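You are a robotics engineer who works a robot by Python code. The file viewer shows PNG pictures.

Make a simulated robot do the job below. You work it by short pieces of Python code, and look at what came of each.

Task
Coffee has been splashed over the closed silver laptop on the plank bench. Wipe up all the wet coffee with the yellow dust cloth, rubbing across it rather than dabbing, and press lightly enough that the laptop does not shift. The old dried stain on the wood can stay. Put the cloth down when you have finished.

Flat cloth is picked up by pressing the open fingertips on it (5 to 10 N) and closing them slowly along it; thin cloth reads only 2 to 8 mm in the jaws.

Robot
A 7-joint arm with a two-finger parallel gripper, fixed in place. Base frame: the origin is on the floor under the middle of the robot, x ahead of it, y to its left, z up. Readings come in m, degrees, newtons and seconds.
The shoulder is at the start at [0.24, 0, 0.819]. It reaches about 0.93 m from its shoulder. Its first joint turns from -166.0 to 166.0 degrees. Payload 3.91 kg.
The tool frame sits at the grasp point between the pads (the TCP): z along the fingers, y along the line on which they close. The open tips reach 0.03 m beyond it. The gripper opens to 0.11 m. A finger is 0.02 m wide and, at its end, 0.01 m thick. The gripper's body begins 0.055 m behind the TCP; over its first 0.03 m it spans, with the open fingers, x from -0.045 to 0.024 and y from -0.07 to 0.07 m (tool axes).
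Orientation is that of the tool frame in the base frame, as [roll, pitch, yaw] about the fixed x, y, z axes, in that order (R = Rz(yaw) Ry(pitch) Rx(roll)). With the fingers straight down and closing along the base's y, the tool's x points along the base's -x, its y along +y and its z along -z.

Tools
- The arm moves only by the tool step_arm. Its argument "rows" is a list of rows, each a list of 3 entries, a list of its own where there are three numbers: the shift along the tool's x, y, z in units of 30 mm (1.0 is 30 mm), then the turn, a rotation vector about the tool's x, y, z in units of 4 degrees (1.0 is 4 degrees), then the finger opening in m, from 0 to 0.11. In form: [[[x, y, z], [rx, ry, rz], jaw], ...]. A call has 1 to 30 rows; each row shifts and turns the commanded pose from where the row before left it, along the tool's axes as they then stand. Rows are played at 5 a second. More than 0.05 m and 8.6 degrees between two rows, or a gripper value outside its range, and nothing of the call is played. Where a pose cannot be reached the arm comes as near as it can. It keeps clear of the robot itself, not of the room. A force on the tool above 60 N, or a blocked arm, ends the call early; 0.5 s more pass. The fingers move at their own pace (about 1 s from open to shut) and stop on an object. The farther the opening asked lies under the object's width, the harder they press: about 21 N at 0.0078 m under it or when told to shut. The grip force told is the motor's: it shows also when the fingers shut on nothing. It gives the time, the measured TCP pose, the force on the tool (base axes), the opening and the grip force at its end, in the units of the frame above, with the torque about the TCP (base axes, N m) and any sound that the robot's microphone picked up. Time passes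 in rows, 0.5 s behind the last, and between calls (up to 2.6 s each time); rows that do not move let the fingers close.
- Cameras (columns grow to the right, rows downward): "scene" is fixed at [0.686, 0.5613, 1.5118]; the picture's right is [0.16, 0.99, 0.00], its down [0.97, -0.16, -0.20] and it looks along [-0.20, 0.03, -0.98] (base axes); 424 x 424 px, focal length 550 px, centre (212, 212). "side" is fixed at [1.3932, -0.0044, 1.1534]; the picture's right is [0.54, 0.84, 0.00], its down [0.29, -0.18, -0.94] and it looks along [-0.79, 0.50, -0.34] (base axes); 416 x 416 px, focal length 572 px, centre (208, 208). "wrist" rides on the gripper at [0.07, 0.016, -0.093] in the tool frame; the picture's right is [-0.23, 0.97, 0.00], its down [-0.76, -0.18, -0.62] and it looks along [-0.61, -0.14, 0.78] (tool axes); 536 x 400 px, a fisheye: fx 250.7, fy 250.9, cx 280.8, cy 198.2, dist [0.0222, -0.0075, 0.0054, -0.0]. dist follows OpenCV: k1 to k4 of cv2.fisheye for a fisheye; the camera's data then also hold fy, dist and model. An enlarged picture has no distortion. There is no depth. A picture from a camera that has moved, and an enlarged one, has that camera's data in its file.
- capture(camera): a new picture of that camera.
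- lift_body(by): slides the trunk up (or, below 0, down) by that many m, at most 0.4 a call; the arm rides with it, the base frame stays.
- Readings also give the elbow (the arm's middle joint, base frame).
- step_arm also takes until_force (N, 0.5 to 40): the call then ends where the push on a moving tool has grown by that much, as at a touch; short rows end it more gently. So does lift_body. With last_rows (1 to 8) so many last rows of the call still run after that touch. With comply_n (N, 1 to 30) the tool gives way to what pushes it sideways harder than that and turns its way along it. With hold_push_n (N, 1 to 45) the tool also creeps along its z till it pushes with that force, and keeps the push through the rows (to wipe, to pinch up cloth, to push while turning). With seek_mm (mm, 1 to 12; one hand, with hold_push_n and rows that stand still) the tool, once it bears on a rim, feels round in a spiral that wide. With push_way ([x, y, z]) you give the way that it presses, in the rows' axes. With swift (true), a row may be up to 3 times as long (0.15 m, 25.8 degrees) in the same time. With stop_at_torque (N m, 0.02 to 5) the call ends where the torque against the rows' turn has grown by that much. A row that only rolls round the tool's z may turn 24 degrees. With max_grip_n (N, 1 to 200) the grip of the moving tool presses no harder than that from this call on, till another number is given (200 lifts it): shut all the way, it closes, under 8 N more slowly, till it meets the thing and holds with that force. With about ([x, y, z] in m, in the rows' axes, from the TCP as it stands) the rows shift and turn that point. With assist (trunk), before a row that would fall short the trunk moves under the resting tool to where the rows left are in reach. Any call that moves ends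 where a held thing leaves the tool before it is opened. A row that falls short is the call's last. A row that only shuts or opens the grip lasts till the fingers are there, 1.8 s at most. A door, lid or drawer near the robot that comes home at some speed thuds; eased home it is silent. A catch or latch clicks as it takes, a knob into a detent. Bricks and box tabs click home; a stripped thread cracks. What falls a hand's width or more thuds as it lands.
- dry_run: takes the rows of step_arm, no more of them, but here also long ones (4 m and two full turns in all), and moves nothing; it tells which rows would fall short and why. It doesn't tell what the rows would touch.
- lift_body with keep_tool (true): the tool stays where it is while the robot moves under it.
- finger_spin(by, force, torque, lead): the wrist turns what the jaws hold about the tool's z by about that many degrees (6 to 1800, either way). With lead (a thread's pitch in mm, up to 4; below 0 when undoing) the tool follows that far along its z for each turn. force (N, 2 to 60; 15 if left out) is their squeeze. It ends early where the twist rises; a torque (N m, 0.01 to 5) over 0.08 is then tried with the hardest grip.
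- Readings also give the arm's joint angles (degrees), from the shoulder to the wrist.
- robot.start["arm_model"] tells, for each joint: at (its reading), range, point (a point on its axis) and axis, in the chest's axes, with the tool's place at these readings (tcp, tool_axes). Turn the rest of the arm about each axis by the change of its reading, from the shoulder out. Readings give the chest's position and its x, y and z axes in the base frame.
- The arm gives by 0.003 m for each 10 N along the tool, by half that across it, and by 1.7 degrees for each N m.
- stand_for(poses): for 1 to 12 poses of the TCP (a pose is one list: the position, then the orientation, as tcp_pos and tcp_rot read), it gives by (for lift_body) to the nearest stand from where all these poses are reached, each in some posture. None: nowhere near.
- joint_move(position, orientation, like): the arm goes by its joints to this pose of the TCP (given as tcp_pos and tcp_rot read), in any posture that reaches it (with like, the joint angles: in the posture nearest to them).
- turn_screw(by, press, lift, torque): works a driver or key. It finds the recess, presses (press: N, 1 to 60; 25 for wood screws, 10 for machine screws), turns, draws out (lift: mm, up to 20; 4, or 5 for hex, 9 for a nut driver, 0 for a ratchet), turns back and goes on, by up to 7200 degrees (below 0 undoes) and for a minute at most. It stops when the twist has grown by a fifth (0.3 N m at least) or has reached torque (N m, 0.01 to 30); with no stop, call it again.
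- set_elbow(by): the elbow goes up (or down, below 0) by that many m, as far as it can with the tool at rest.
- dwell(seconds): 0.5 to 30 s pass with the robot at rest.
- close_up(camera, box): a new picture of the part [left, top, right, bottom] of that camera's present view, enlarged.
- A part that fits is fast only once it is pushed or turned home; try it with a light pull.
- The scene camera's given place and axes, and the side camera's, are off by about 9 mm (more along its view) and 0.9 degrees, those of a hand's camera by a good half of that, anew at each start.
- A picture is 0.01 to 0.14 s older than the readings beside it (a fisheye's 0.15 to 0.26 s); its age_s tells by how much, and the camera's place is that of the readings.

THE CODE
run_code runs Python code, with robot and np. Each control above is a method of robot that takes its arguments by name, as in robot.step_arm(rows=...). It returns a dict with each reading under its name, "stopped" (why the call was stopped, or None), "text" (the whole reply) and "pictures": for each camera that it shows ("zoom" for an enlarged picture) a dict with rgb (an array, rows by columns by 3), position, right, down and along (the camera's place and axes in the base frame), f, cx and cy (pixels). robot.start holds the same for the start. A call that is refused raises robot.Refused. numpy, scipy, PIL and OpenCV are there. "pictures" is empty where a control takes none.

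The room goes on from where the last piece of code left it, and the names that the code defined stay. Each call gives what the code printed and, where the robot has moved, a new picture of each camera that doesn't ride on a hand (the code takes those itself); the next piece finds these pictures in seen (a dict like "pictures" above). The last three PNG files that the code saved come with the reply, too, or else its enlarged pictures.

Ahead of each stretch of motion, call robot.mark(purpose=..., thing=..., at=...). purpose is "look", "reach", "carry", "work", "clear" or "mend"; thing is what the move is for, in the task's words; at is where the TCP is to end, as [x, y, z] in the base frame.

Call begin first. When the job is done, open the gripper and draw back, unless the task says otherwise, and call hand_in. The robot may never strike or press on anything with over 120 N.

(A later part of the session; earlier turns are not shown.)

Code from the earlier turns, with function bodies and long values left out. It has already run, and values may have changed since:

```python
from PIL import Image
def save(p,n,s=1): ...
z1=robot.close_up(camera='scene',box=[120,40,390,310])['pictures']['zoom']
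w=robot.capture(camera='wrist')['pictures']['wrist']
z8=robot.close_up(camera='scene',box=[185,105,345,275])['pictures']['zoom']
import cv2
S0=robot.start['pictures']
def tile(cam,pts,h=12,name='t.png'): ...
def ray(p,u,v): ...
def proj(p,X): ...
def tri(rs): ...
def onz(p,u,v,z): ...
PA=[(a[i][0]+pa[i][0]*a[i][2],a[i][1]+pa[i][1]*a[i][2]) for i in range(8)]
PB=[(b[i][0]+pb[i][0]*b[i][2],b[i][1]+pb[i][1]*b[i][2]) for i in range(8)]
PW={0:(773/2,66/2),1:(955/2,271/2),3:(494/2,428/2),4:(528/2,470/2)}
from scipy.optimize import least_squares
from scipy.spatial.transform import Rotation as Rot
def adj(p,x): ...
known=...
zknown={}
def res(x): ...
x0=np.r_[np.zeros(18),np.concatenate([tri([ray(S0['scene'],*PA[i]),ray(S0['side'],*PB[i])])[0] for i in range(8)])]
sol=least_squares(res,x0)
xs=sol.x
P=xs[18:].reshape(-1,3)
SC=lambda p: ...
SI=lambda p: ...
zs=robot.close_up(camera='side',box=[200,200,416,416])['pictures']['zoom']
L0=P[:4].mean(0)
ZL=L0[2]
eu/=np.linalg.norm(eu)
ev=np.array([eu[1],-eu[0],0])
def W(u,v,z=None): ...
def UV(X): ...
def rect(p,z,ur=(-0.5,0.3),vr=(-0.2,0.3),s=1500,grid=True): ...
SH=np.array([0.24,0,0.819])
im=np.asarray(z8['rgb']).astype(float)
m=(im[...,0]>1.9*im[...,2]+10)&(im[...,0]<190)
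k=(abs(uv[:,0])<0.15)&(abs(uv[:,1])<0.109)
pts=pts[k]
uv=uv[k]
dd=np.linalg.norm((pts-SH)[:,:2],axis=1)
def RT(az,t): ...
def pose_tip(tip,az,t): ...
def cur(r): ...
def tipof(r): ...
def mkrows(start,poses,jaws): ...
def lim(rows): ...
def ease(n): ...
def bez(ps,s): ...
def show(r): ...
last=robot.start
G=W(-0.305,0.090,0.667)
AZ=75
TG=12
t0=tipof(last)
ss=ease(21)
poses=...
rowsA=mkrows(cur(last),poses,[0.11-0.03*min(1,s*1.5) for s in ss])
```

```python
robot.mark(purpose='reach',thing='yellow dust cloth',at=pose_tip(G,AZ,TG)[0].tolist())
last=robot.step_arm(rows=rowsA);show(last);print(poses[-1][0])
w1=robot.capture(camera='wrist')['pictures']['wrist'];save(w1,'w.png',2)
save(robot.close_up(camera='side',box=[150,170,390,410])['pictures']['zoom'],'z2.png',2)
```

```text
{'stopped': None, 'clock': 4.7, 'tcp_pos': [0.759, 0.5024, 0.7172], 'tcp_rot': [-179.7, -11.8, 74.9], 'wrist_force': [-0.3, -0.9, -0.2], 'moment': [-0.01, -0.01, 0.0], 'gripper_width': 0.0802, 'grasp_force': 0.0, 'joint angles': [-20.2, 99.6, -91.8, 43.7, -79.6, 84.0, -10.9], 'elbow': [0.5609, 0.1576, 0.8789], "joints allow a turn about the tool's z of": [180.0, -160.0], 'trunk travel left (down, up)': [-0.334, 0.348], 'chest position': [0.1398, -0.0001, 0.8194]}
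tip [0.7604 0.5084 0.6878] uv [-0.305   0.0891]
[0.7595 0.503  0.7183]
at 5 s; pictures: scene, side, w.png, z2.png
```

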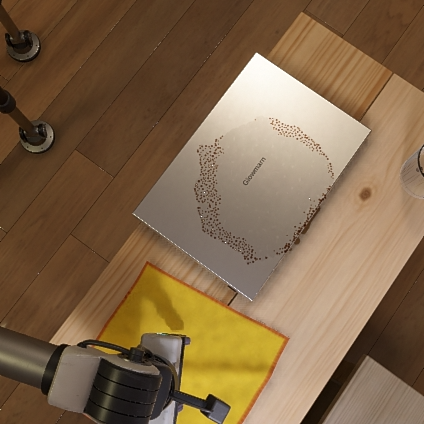

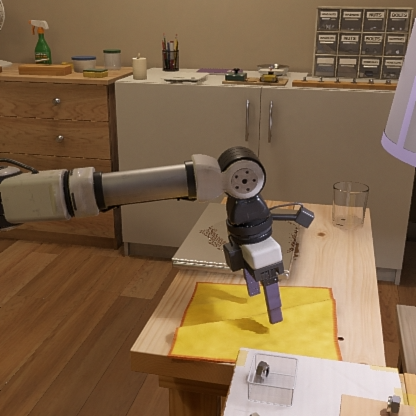

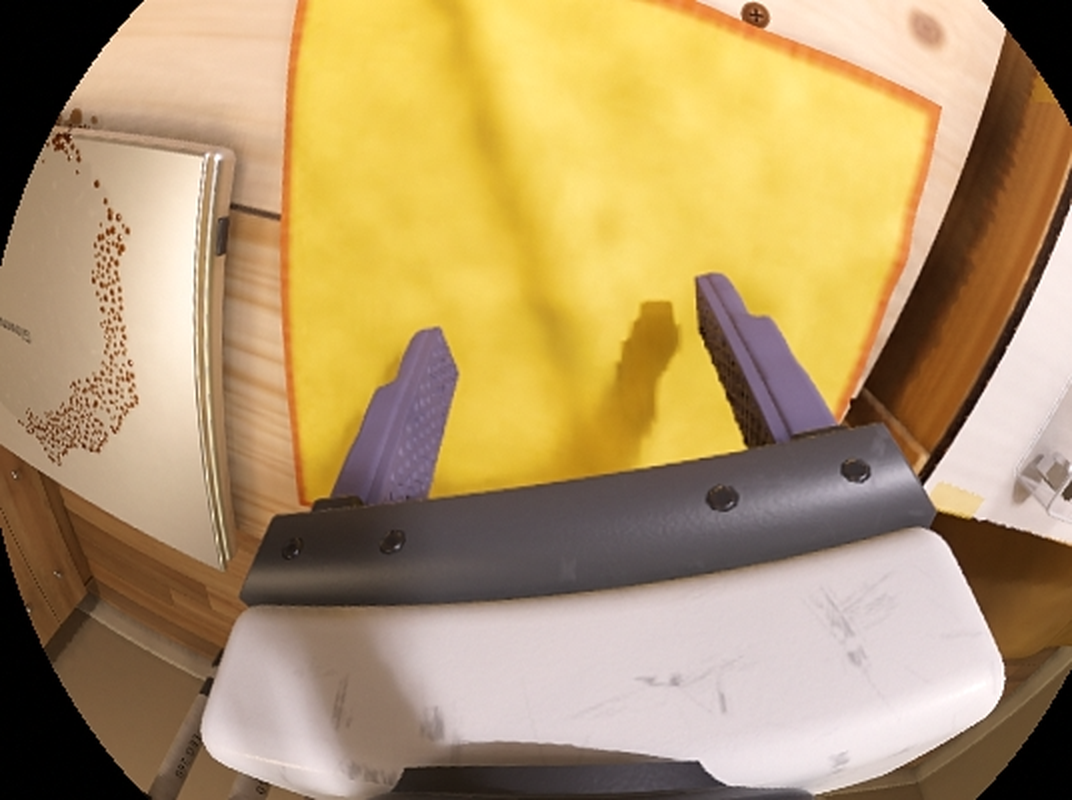

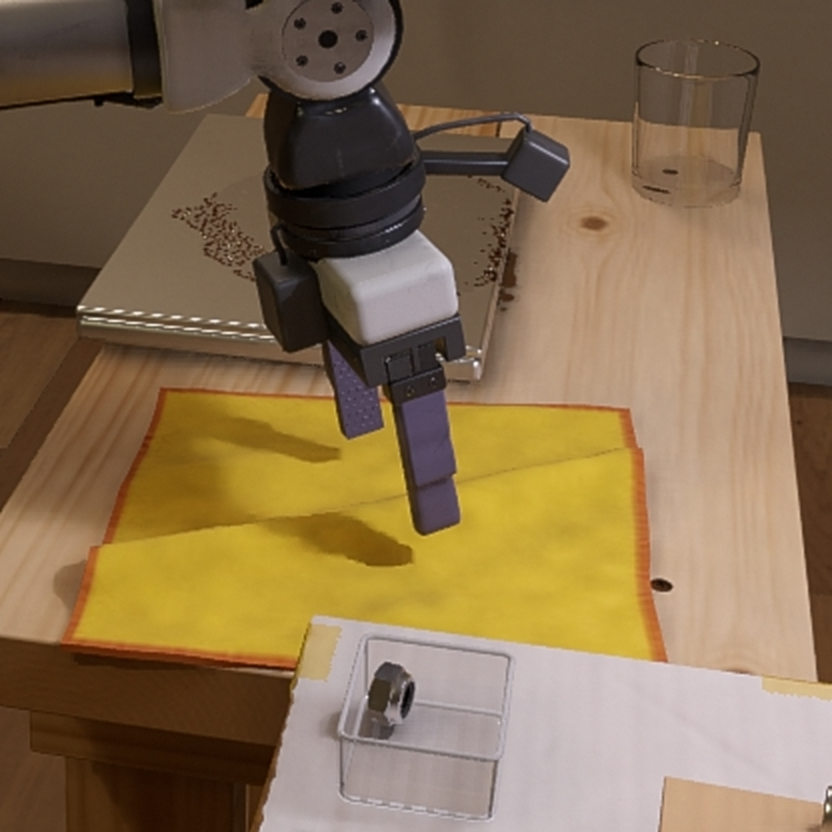

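```python
p,R=cur(last);dn=R.T@np.array([0,0,-1.])
rows=[[(dn*d/0.03).tolist(),[0,0,0],0.08] for d in [0.005,0.005,0.004]+[0.002]*8]
last=robot.step_arm(rows=rows,until_force=4);show(last)
if last['stopped']:
    rows=[[[0,0,0],[0,0,0],float(j)] for j in [0.08]+list(np.linspace(0.074,0.014,11))+[0,0,0]]
    last=robot.step_arm(rows=rows,hold_push_n=7,push_way=dn.tolist());show(last)
w1=robot.capture(camera='wrist')['pictures']['wrist'];save(w1,'w.png',2)
save(robot.close_up(camera='side',box=[150,170,390,410])['pictures']['zoom'],'z2.png',2)
```

```text
{'stopped': "stopped in row 9: the force on the tool changed by as much as was asked; the commanded pose now lies on the row's line, as far along as the tool got", 'clock': 7.0, 'tcp_pos': [0.7597, 0.5027, 0.697], 'tcp_rot': [-179.8, -11.8, 74.9], 'wrist_force': [-0.7, -0.1, 2.1], 'moment': [-0.01, -0.02, 0.03], 'gripper_width': 0.0803, 'grasp_force': 0.0, 'joint angles': [-19.6, 98.1, -92.5, 45.0, -80.3, 82.3, -10.4], 'elbow': [0.5628, 0.1543, 0.8695], "joints allow a turn about the tool's z of": [180.0, -160.0], 'trunk travel left (down, up)': [-0.334, 0.348], 'chest position': [0.1398, -0.0001, 0.8193], 'stopped in row 9': "the force on the tool changed by as much as was asked; the commanded pose now lies on the row's line, as far along as the tool got"}
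tip [0.7612 0.5087 0.6676] uv [-0.3053  0.0898]
{'stopped': None, 'clock': 17.4, 'tcp_pos': [0.7591, 0.5039, 0.6967], 'tcp_rot': [-179.8, -12.2, 74.8], 'wrist_force': [0.6, 0.0, 6.6], 'mean force': [0.54, -0.1, 6.9], 'moment': [-0.02, -0.04, -0.03], 'gripper_width': 0.0044, 'grasp_force': 3.5, 'joint angles': [-19.1, 98.0, -92.3, 45.9, -80.3, 81.8, -9.9], 'elbow': [0.5632, 0.1488, 0.8676], "joints allow a turn about the tool's z of": [180.0, -160.0], 'trunk travel left (down, up)': [-0.334, 0.348], 'chest position': [0.1395, -0.0003, 0.8195]}
tip [0.7607 0.51   0.6674] uv [-0.3039  0.0904]
at 17 s; pictures: scene, side, w.png, z2.png
```

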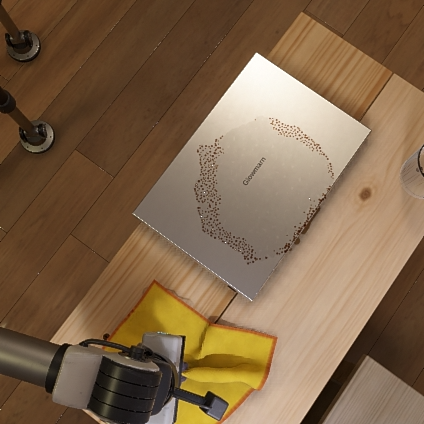

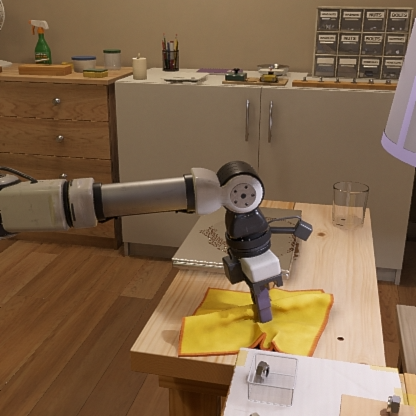

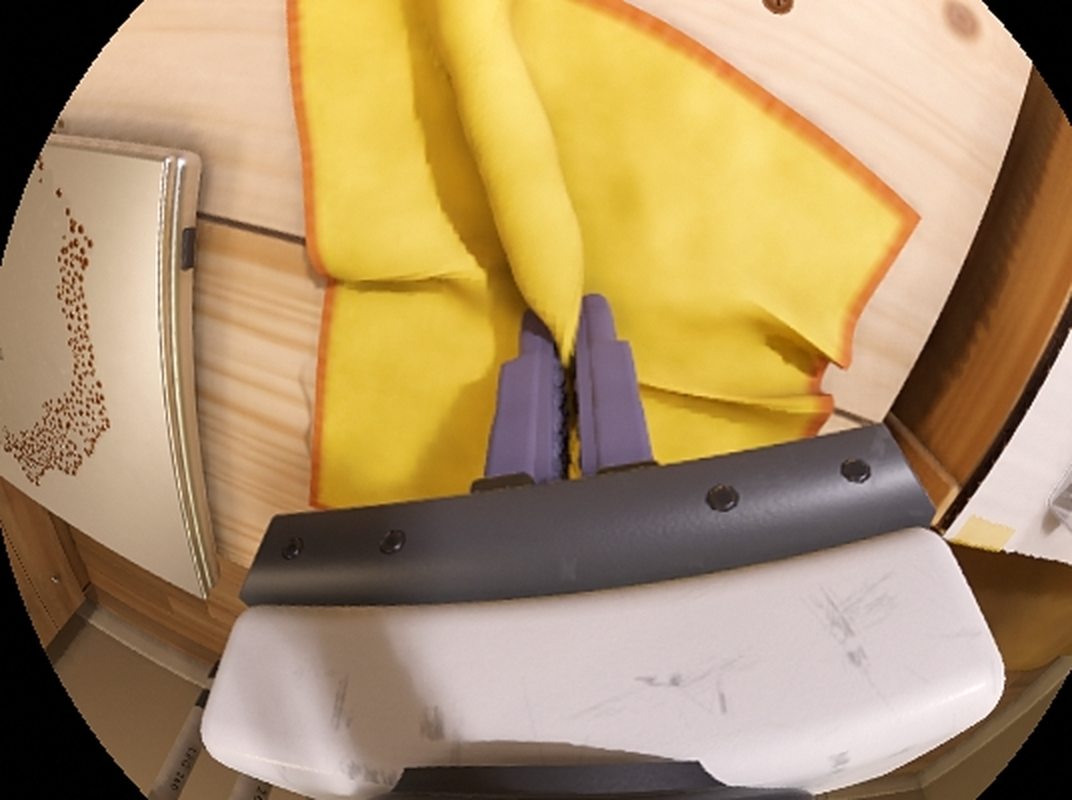

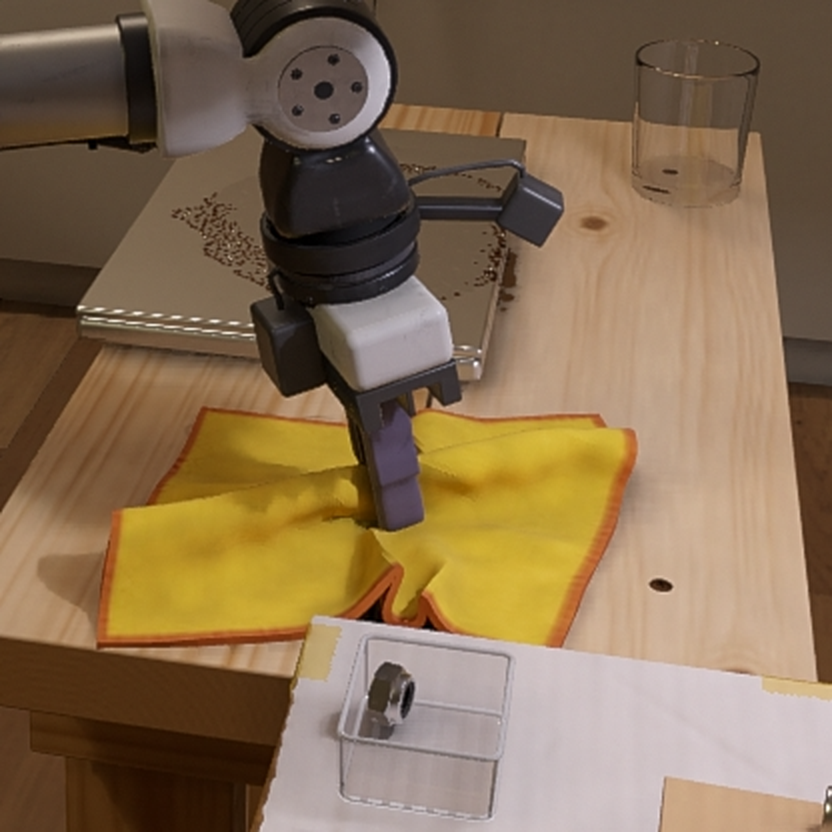

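```python
t0=tipof(last);T1=W(-0.275,0.085,0.785)
ss=ease(9)
poses=[pose_tip(bez([t0,t0+[0,0,0.08],T1],s),75-2*s,12+6*s) for s in ss]
robot.mark(purpose='carry',thing='yellow dust cloth',at=poses[-1][0].tolist())
last=robot.step_arm(rows=mkrows(cur(last),poses,0));show(last)
def looks(box=[150,170,390,410]):
    global w1
    w1=robot.capture(camera='wrist')['pictures']['wrist'];save(w1,'w.png',2)
    save(robot.close_up(camera='side',box=box)['pictures']['zoom'],'z2.png',2)
looks()
```

```text
{'stopped': None, 'clock': 19.5, 'tcp_pos': [0.7332, 0.5171, 0.8085], 'tcp_rot': [179.9, -17.8, 73.1], 'wrist_force': [0.2, -0.1, -1.0], 'moment': [0.02, 0.0, 0.0], 'gripper_width': 0.0023, 'grasp_force': 21.3, 'joint angles': [-18.7, 106.3, -87.8, 48.6, -77.8, 84.5, -4.4], 'elbow': [0.5573, 0.14, 0.9189], "joints allow a turn about the tool's z of": [180.0, -160.0], 'trunk travel left (down, up)': [-0.334, 0.348], 'chest position': [0.1398, -0.0001, 0.8194]}
tip [0.7359 0.5259 0.7799] uv [-0.2753  0.084 ]
at 21 s; pictures: scene, side, w.png, z2.png
```

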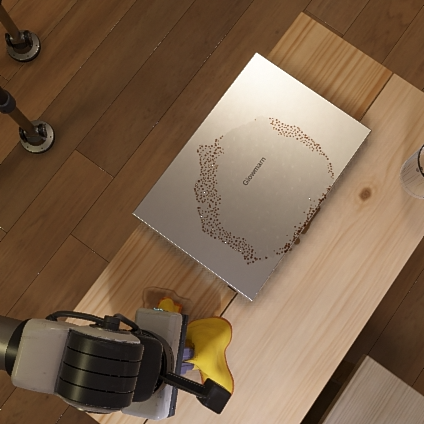

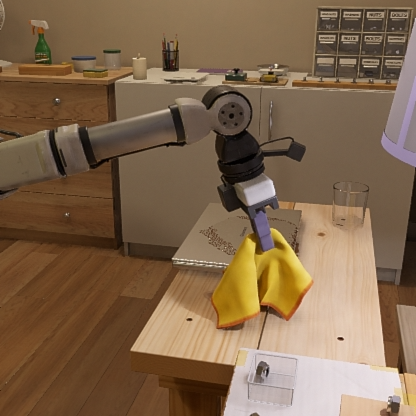

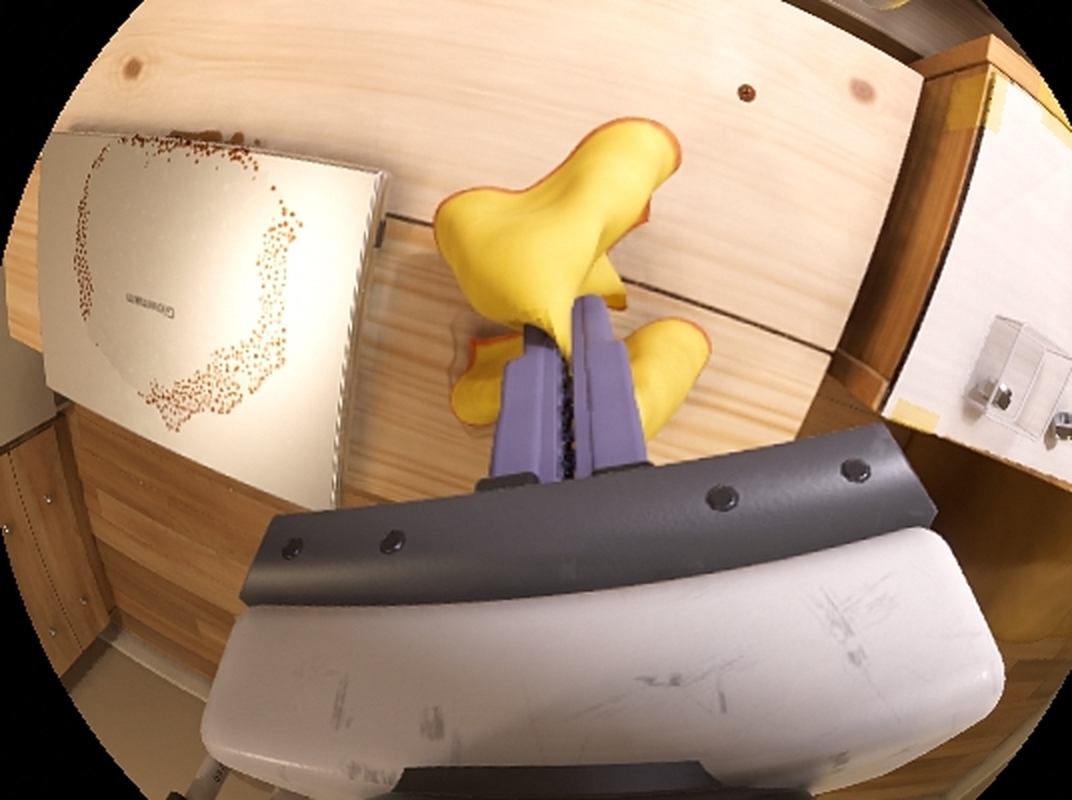

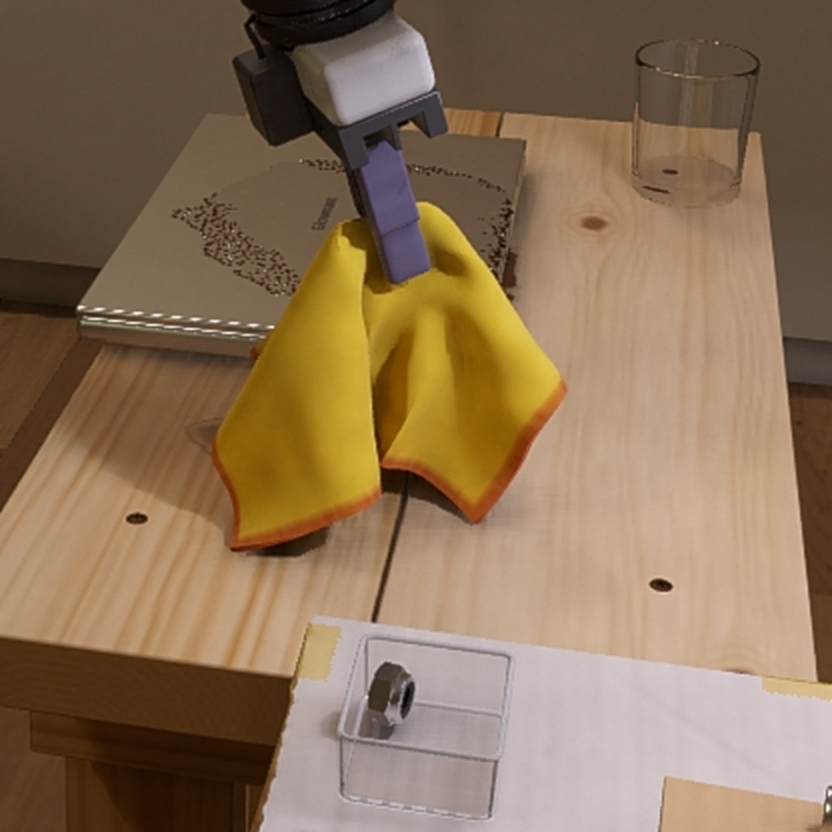

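```python
save(robot.close_up(camera='scene',box=[125,260,205,340])['pictures']['zoom'],'a.png',2)
save(robot.close_up(camera='wrist',box=[55,40,145,108])['pictures']['zoom'],'b.png',2)
save(robot.close_up(camera='scene',box=[285,205,330,250])['pictures']['zoom'],'c.png',2)
```

```text
at 21 s; pictures: a.png, b.png, c.png
```

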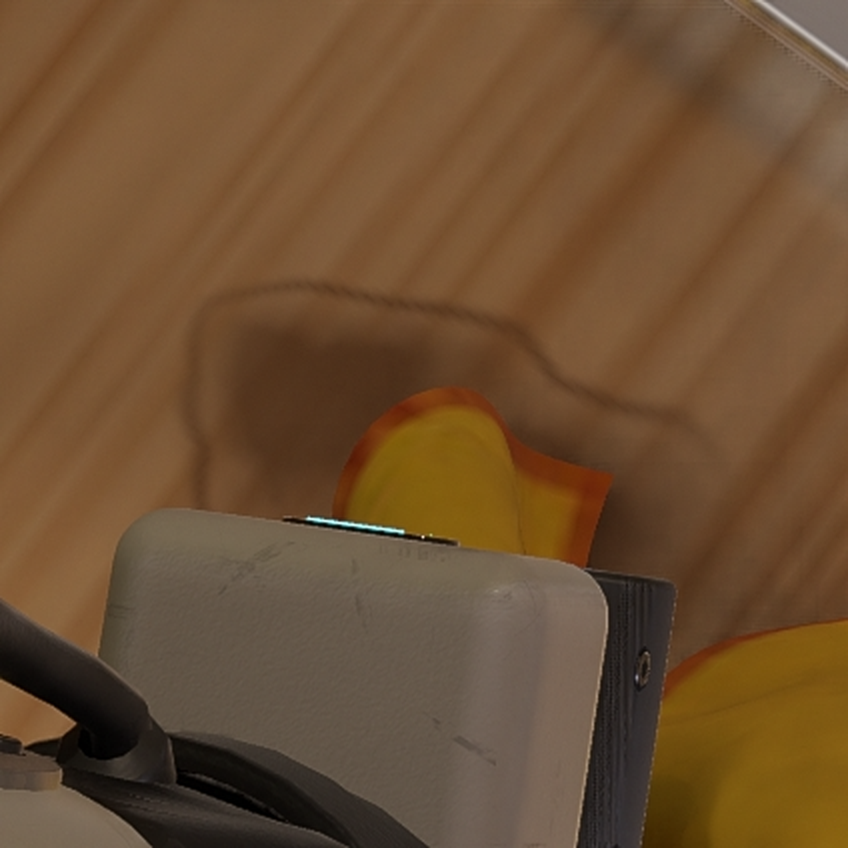

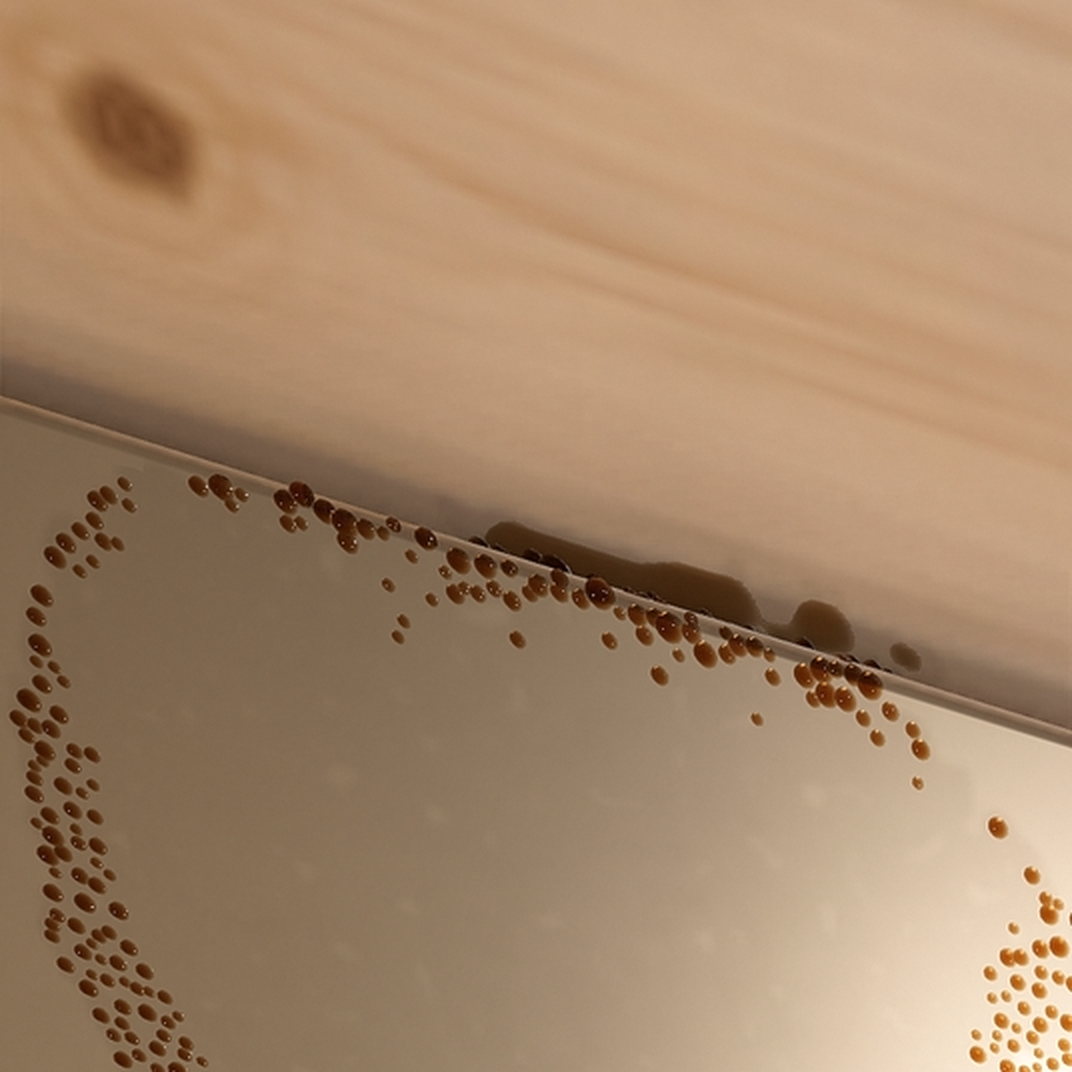

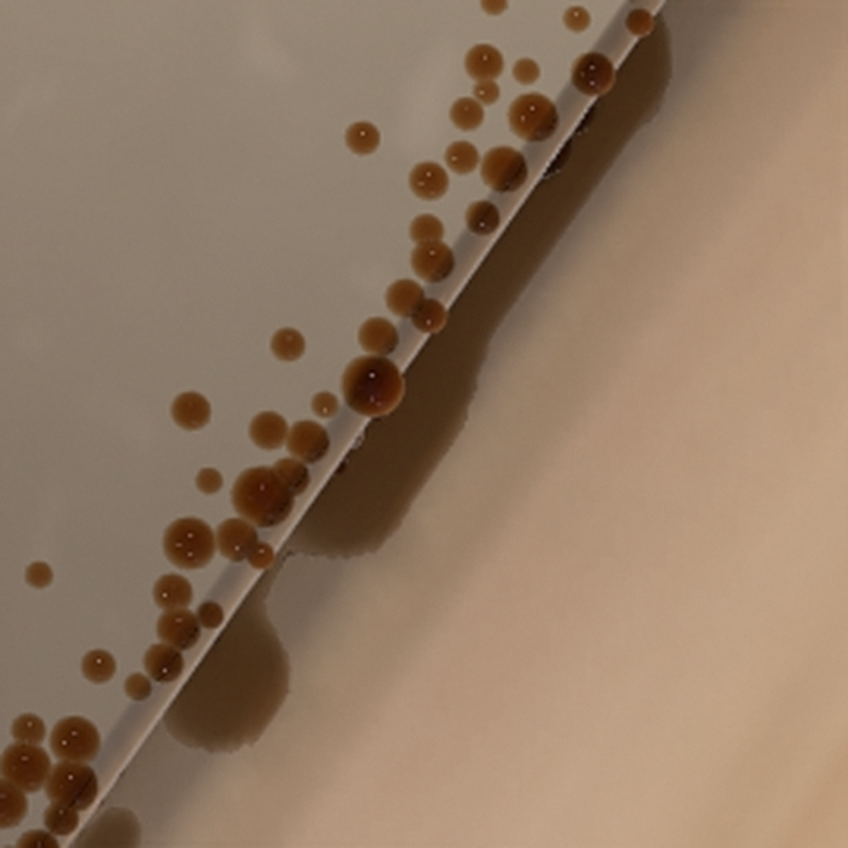

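```python
from scipy.interpolate import CubicSpline,PchipInterpolator
def spl(pts,n,ez=True):
    pts=np.array(pts,float);d=np.r_[0,np.cumsum(np.linalg.norm(np.diff(pts[:,:3],axis=0),axis=1))]
    f=PchipInterpolator(d/d[-1],pts);return f(ease(n) if ez else np.arange(1,n+1)/n)
t0=tipof(last);AZ=70;TW=33
pp=spl([[*t0,73,18],[*W(-0.225,0.045,0.822),72,22],[*W(-0.125,-0.03,0.822),71,29],[*W(-0.095,-0.048,0.785),AZ,32],[*W(-0.082,-0.056,0.728),AZ,TW]],20)
poses=[pose_tip(q[:3],q[3],q[4]) for q in pp]
rows=mkrows(cur(last),poses,0);print(lim(rows),robot.dry_run(rows=rows)['text'])
robot.mark(purpose='carry',thing='yellow dust cloth',at=pose_tip(W(-0.082,-0.056,0.697),AZ,TW)[0].tolist())
last=robot.step_arm(rows=rows);show(last)
looks([130,140,350,360])
```

```text
(np.float64(0.02499709253433216), np.float64(1.5347920589610977)) every row is in reach
{'stopped': None, 'clock': 25.6, 'tcp_pos': [0.4966, 0.5499, 0.7515], 'tcp_rot': [180.0, -33.3, 69.9], 'wrist_force': [-0.3, -0.1, -1.1], 'moment': [0.0, -0.02, 0.04], 'gripper_width': 0.0023, 'grasp_force': 20.9, 'joint angles': [-11.0, 106.5, -87.8, 102.6, -98.0, 65.3, 49.4], 'elbow': [0.5732, 0.1009, 0.9225], "joints allow a turn about the tool's z of": [150.0, -220.0], 'trunk travel left (down, up)': [-0.334, 0.348], 'chest position': [0.1398, -0.0001, 0.8196]}
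tip [0.5023 0.5654 0.7264] uv [-0.0828 -0.0542]
at 26 s; pictures: scene, side, w.png, z2.png
```

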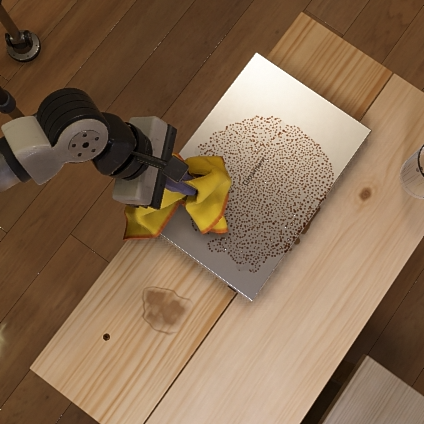

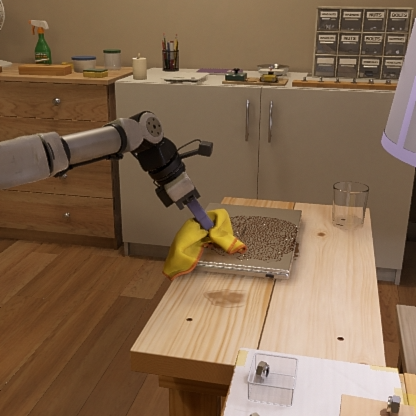

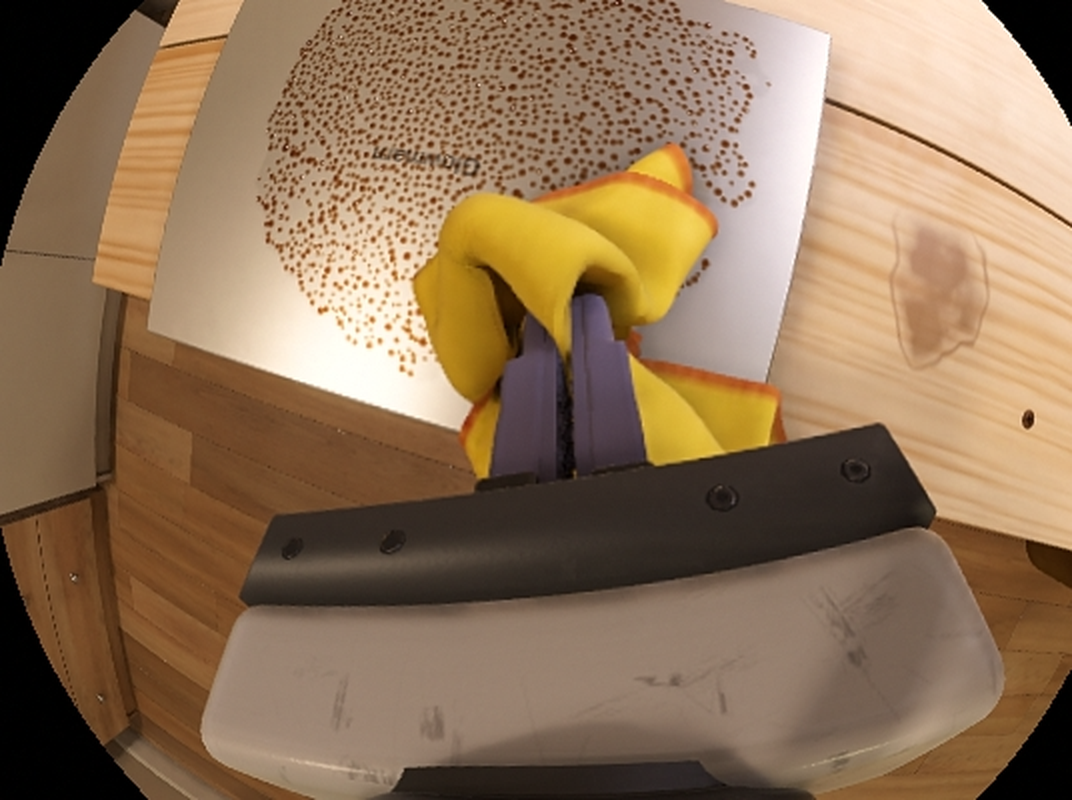

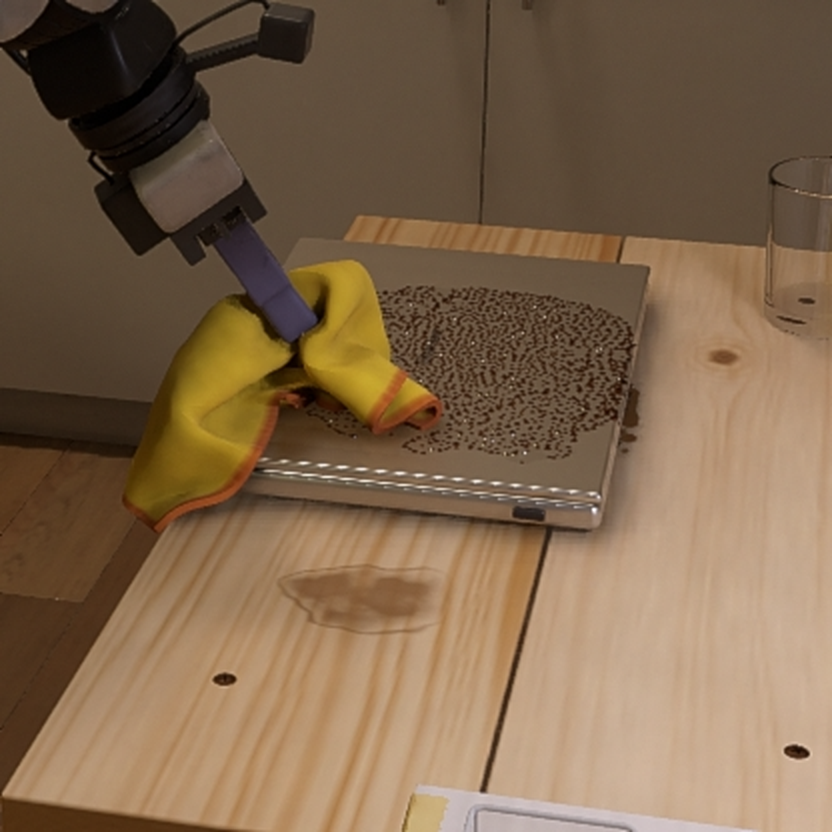

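```python
p,R=cur(last);dn=R.T@np.array([0,0,-1.])
rows=[[(dn*d/0.03).tolist(),[0,0,0],0] for d in [0.005,0.005,0.004,0.003,0.003]+[0.002]*8]
last=robot.step_arm(rows=rows,until_force=3);show(last)
def top(name='r2.png'):
    global zt
    zt=robot.close_up(camera='scene',box=[120,40,390,310])['pictures']['zoom']
    Image.fromarray(rect(SC(zt),ZL,(-0.18,0.18),(-0.13,0.14),3000)).save(name)
looks([130,140,350,360]);top()
```

```text
{'stopped': "stopped in row 10: the force on the tool changed by as much as was asked; the commanded pose now lies on the row's line, as far along as the tool got", 'clock': 28.9, 'tcp_pos': [0.4958, 0.55, 0.7269], 'tcp_rot': [180.0, -33.3, 69.9], 'wrist_force': [-0.5, -1.1, 0.7], 'moment': [-0.02, 0.05, 0.04], 'gripper_width': 0.0023, 'grasp_force': 20.7, 'joint angles': [-11.3, 104.9, -90.0, 103.5, -100.8, 63.7, 51.0], 'elbow': [0.573, 0.1013, 0.912], "joints allow a turn about the tool's z of": [160.0, -220.0], 'trunk travel left (down, up)': [-0.334, 0.348], 'chest position': [0.1398, -0.0001, 0.8196], 'stopped in row 10': "the force on the tool changed by as much as was asked; the commanded pose now lies on the row's line, as far along as the tool got"}
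tip [0.5015 0.5655 0.7018] uv [-0.0821 -0.0547]
at 30 s; pictures: scene, side, w.png, z2.png, r2.png
```

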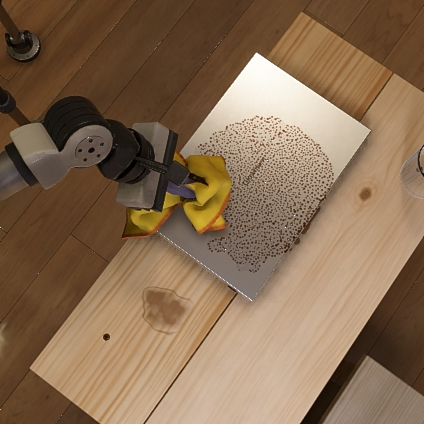

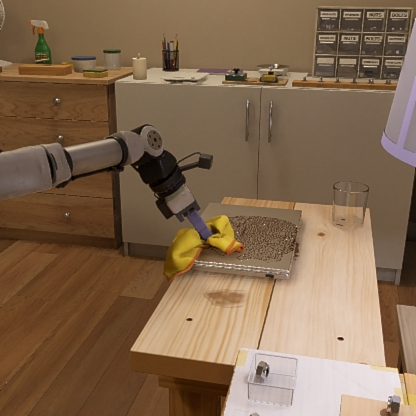

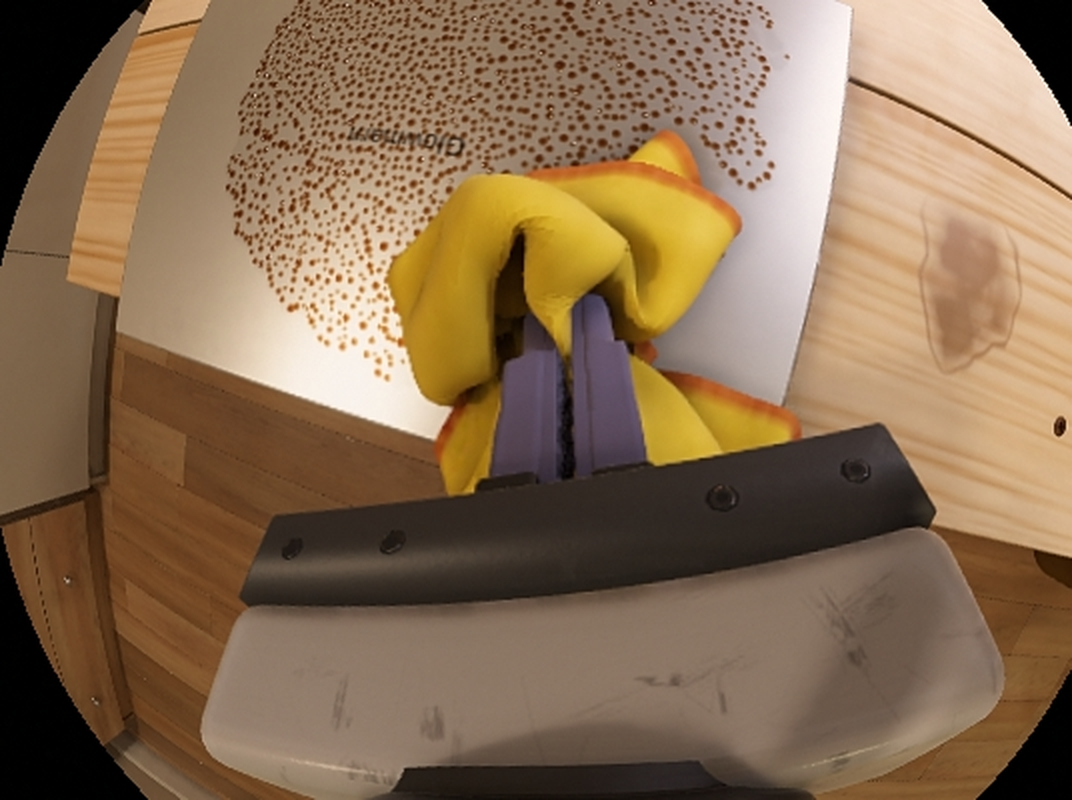

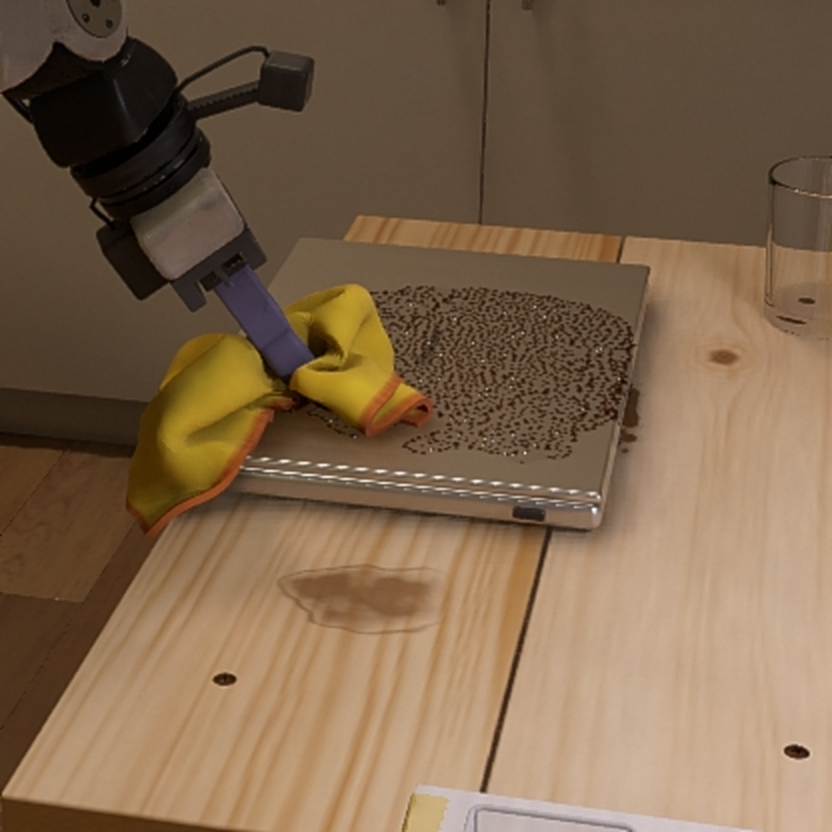

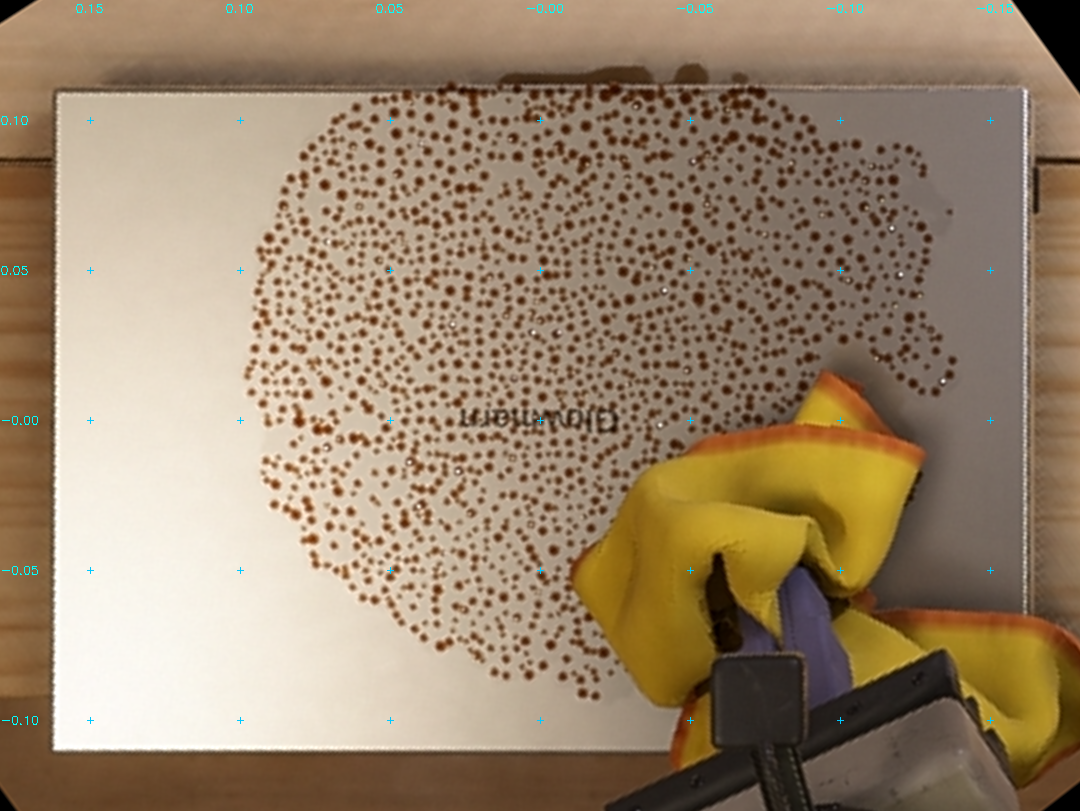

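```python
def path2(pts,step):
    pts=np.array(pts,float);d=np.r_[0,np.cumsum(np.linalg.norm(np.diff(pts[:,:2],axis=0),axis=1))]
    f=PchipInterpolator(d,pts);q=f(np.linspace(0,d[-1],600));L=np.r_[0,np.cumsum(np.linalg.norm(np.diff(q[:,:2],axis=0),axis=1))]
    n=int(np.ceil(L[-1]/step))+1;wt=np.ones(n);wt[0]=wt[-1]=0.5;s=np.cumsum(wt)/wt.sum()*L[-1]
    return np.array([np.interp(s,L,q[:,i]) for i in range(q.shape[1])]).T
def wipe(pts,step=0.013,push=3,thing='wet coffee on the laptop',dry=False):
    global last
    p,R=cur(last);t=tipof(last);q=path2([UV(t)]+list(pts),step)
    poses=[(W(u,v,t[2])-0.03*R[:,2],R) for u,v in q]
    rows=mkrows((p,R),poses,0);print(len(rows),'rows')
    assert len(rows)<=30
    tx=robot.dry_run(rows=rows)['text'];print(tx)
    if dry or 'every row' not in tx: return
    robot.mark(purpose='work',thing=thing,at=poses[-1][0].tolist())
    last=robot.step_arm(rows=rows,hold_push_n=push,push_way=(R.T@np.array([0,0,-1.])).tolist());show(last)
wipe([(-0.03,-0.072),(0.03,-0.068),(0.08,-0.05),(0.105,-0.03)])
looks([130,140,350,360]);top()
```

```text
17 rows
every row is in reach
{'stopped': None, 'clock': 33.4, 'tcp_pos': [0.3803, 0.7005, 0.7243], 'tcp_rot': [179.9, -33.3, 70.0], 'wrist_force': [0.1, -0.4, 2.8], 'moment': [-0.01, 0.02, 0.0], 'gripper_width': 0.0023, 'grasp_force': 21.1, 'joint angles': [-41.7, 102.8, -94.5, 76.8, -102.8, 67.2, 53.5], 'elbow': [0.4783, 0.2607, 0.8955], "joints allow a turn about the tool's z of": [120.0, -220.0], 'trunk travel left (down, up)': [-0.334, 0.348], 'chest position': [0.1397, -0.0002, 0.8196]}
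tip [0.386  0.716  0.6992] uv [ 0.1061 -0.0308]
at 34 s; pictures: scene, side, w.png, z2.png, r2.png
```

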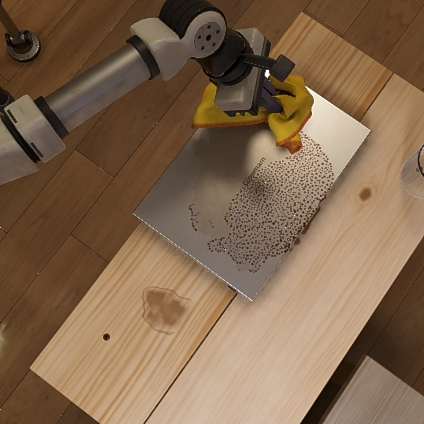

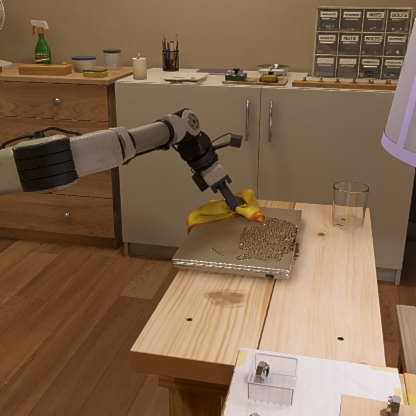

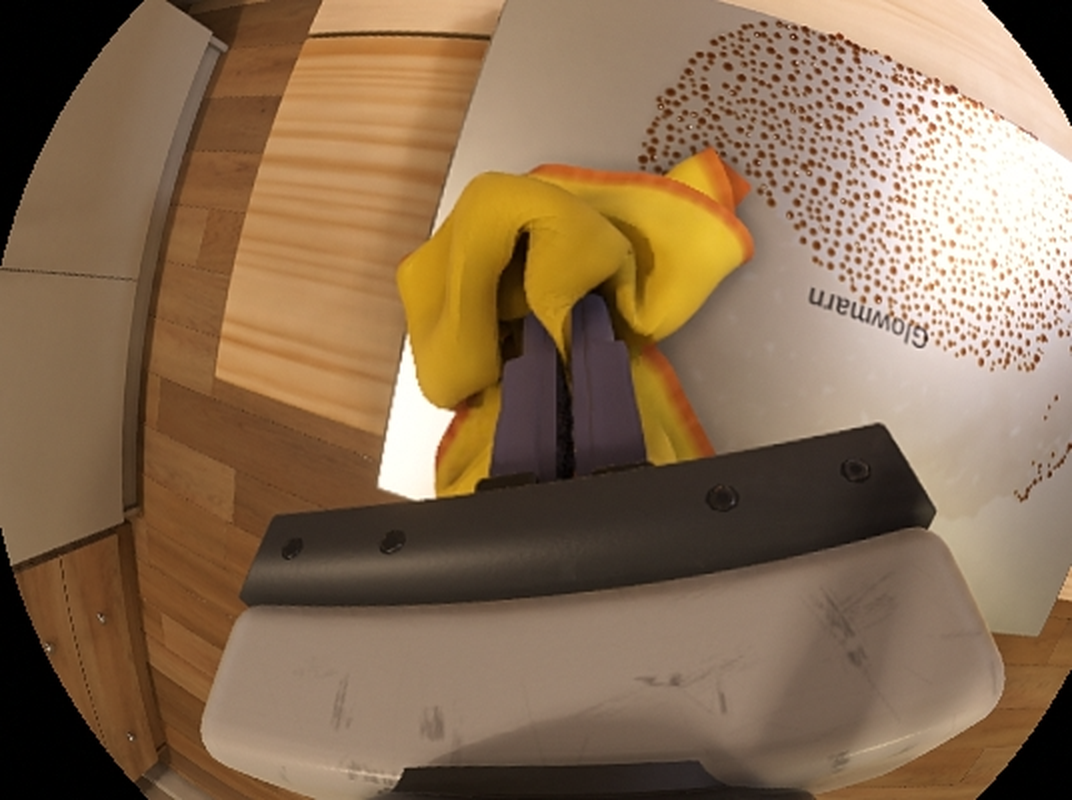

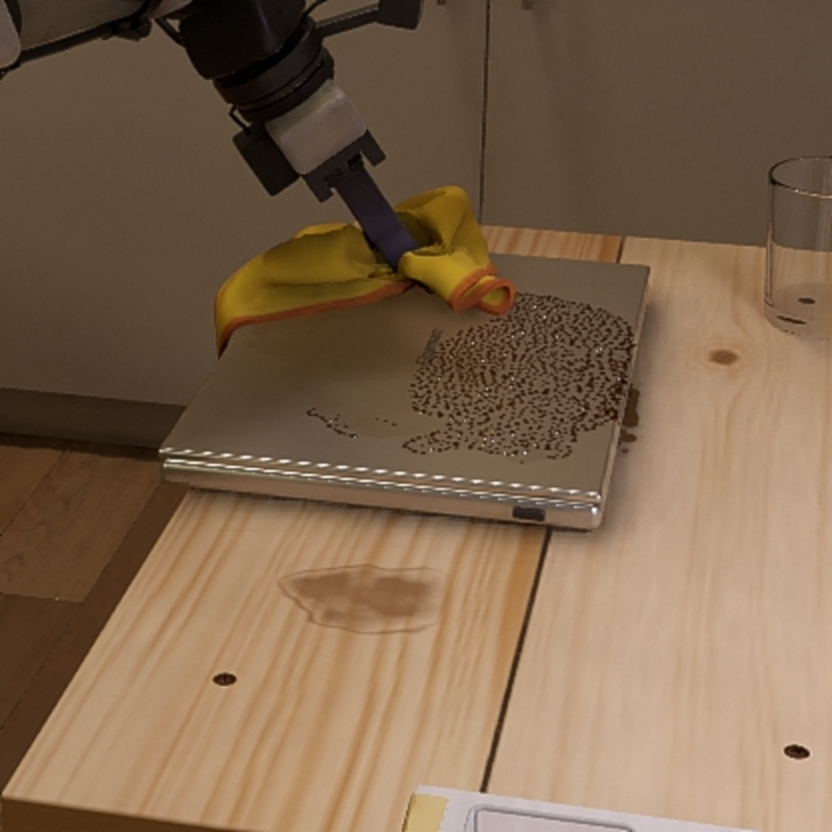

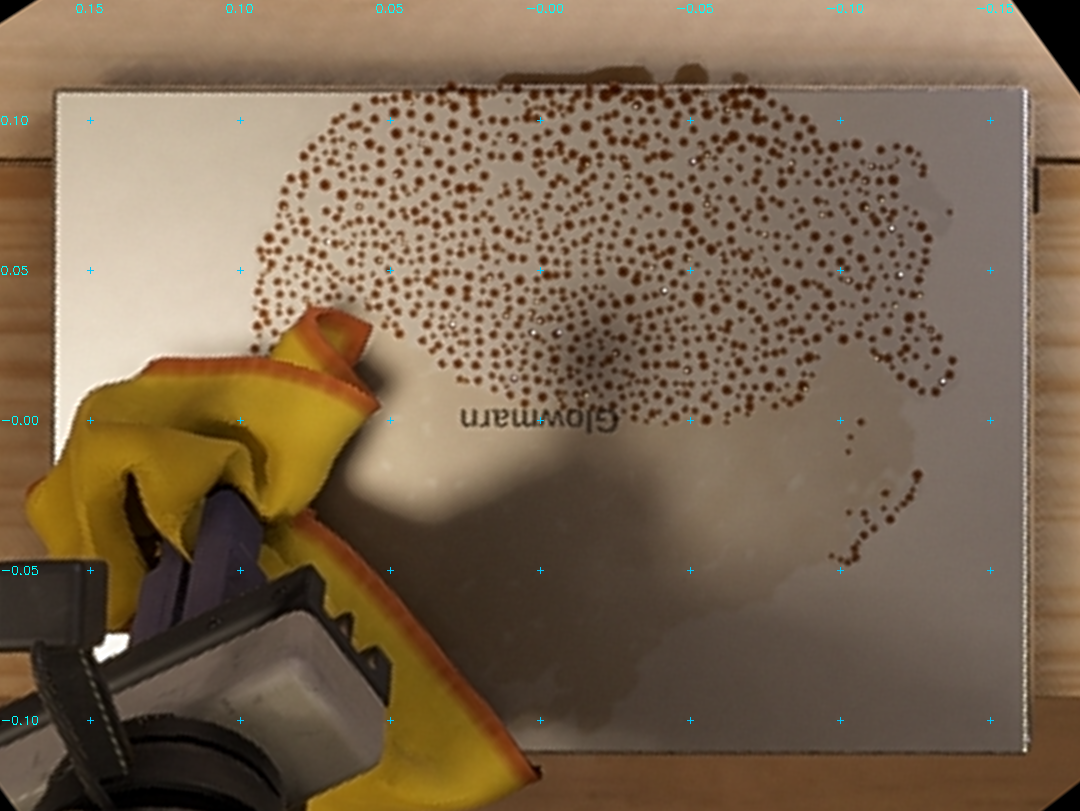

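```python
wipe([(0.10,-0.012),(0.07,-0.008),(0.0,-0.02),(-0.07,-0.035),(-0.115,-0.04),(-0.132,-0.015),(-0.132,0.025)],step=0.015)
looks([130,140,350,360]);top()
```

```text
22 rows
every row is in reach
{'stopped': None, 'clock': 39.1, 'tcp_pos': [0.5881, 0.5717, 0.7236], 'tcp_rot': [-179.9, -33.3, 69.9], 'wrist_force': [0.4, -0.9, 2.1], 'moment': [0.01, -0.01, 0.02], 'gripper_width': 0.0023, 'grasp_force': 20.7, 'joint angles': [-11.5, 101.1, -90.3, 88.6, -97.0, 61.6, 34.7], 'elbow': [0.5794, 0.1064, 0.888], "joints allow a turn about the tool's z of": [140.0, -200.0], 'trunk travel left (down, up)': [-0.334, 0.348], 'chest position': [0.1397, -0.0002, 0.8196]}
tip [0.5937 0.5872 0.6985] uv [-0.1316  0.0261]
at 40 s; pictures: scene, side, w.png, z2.png, r2.png
```

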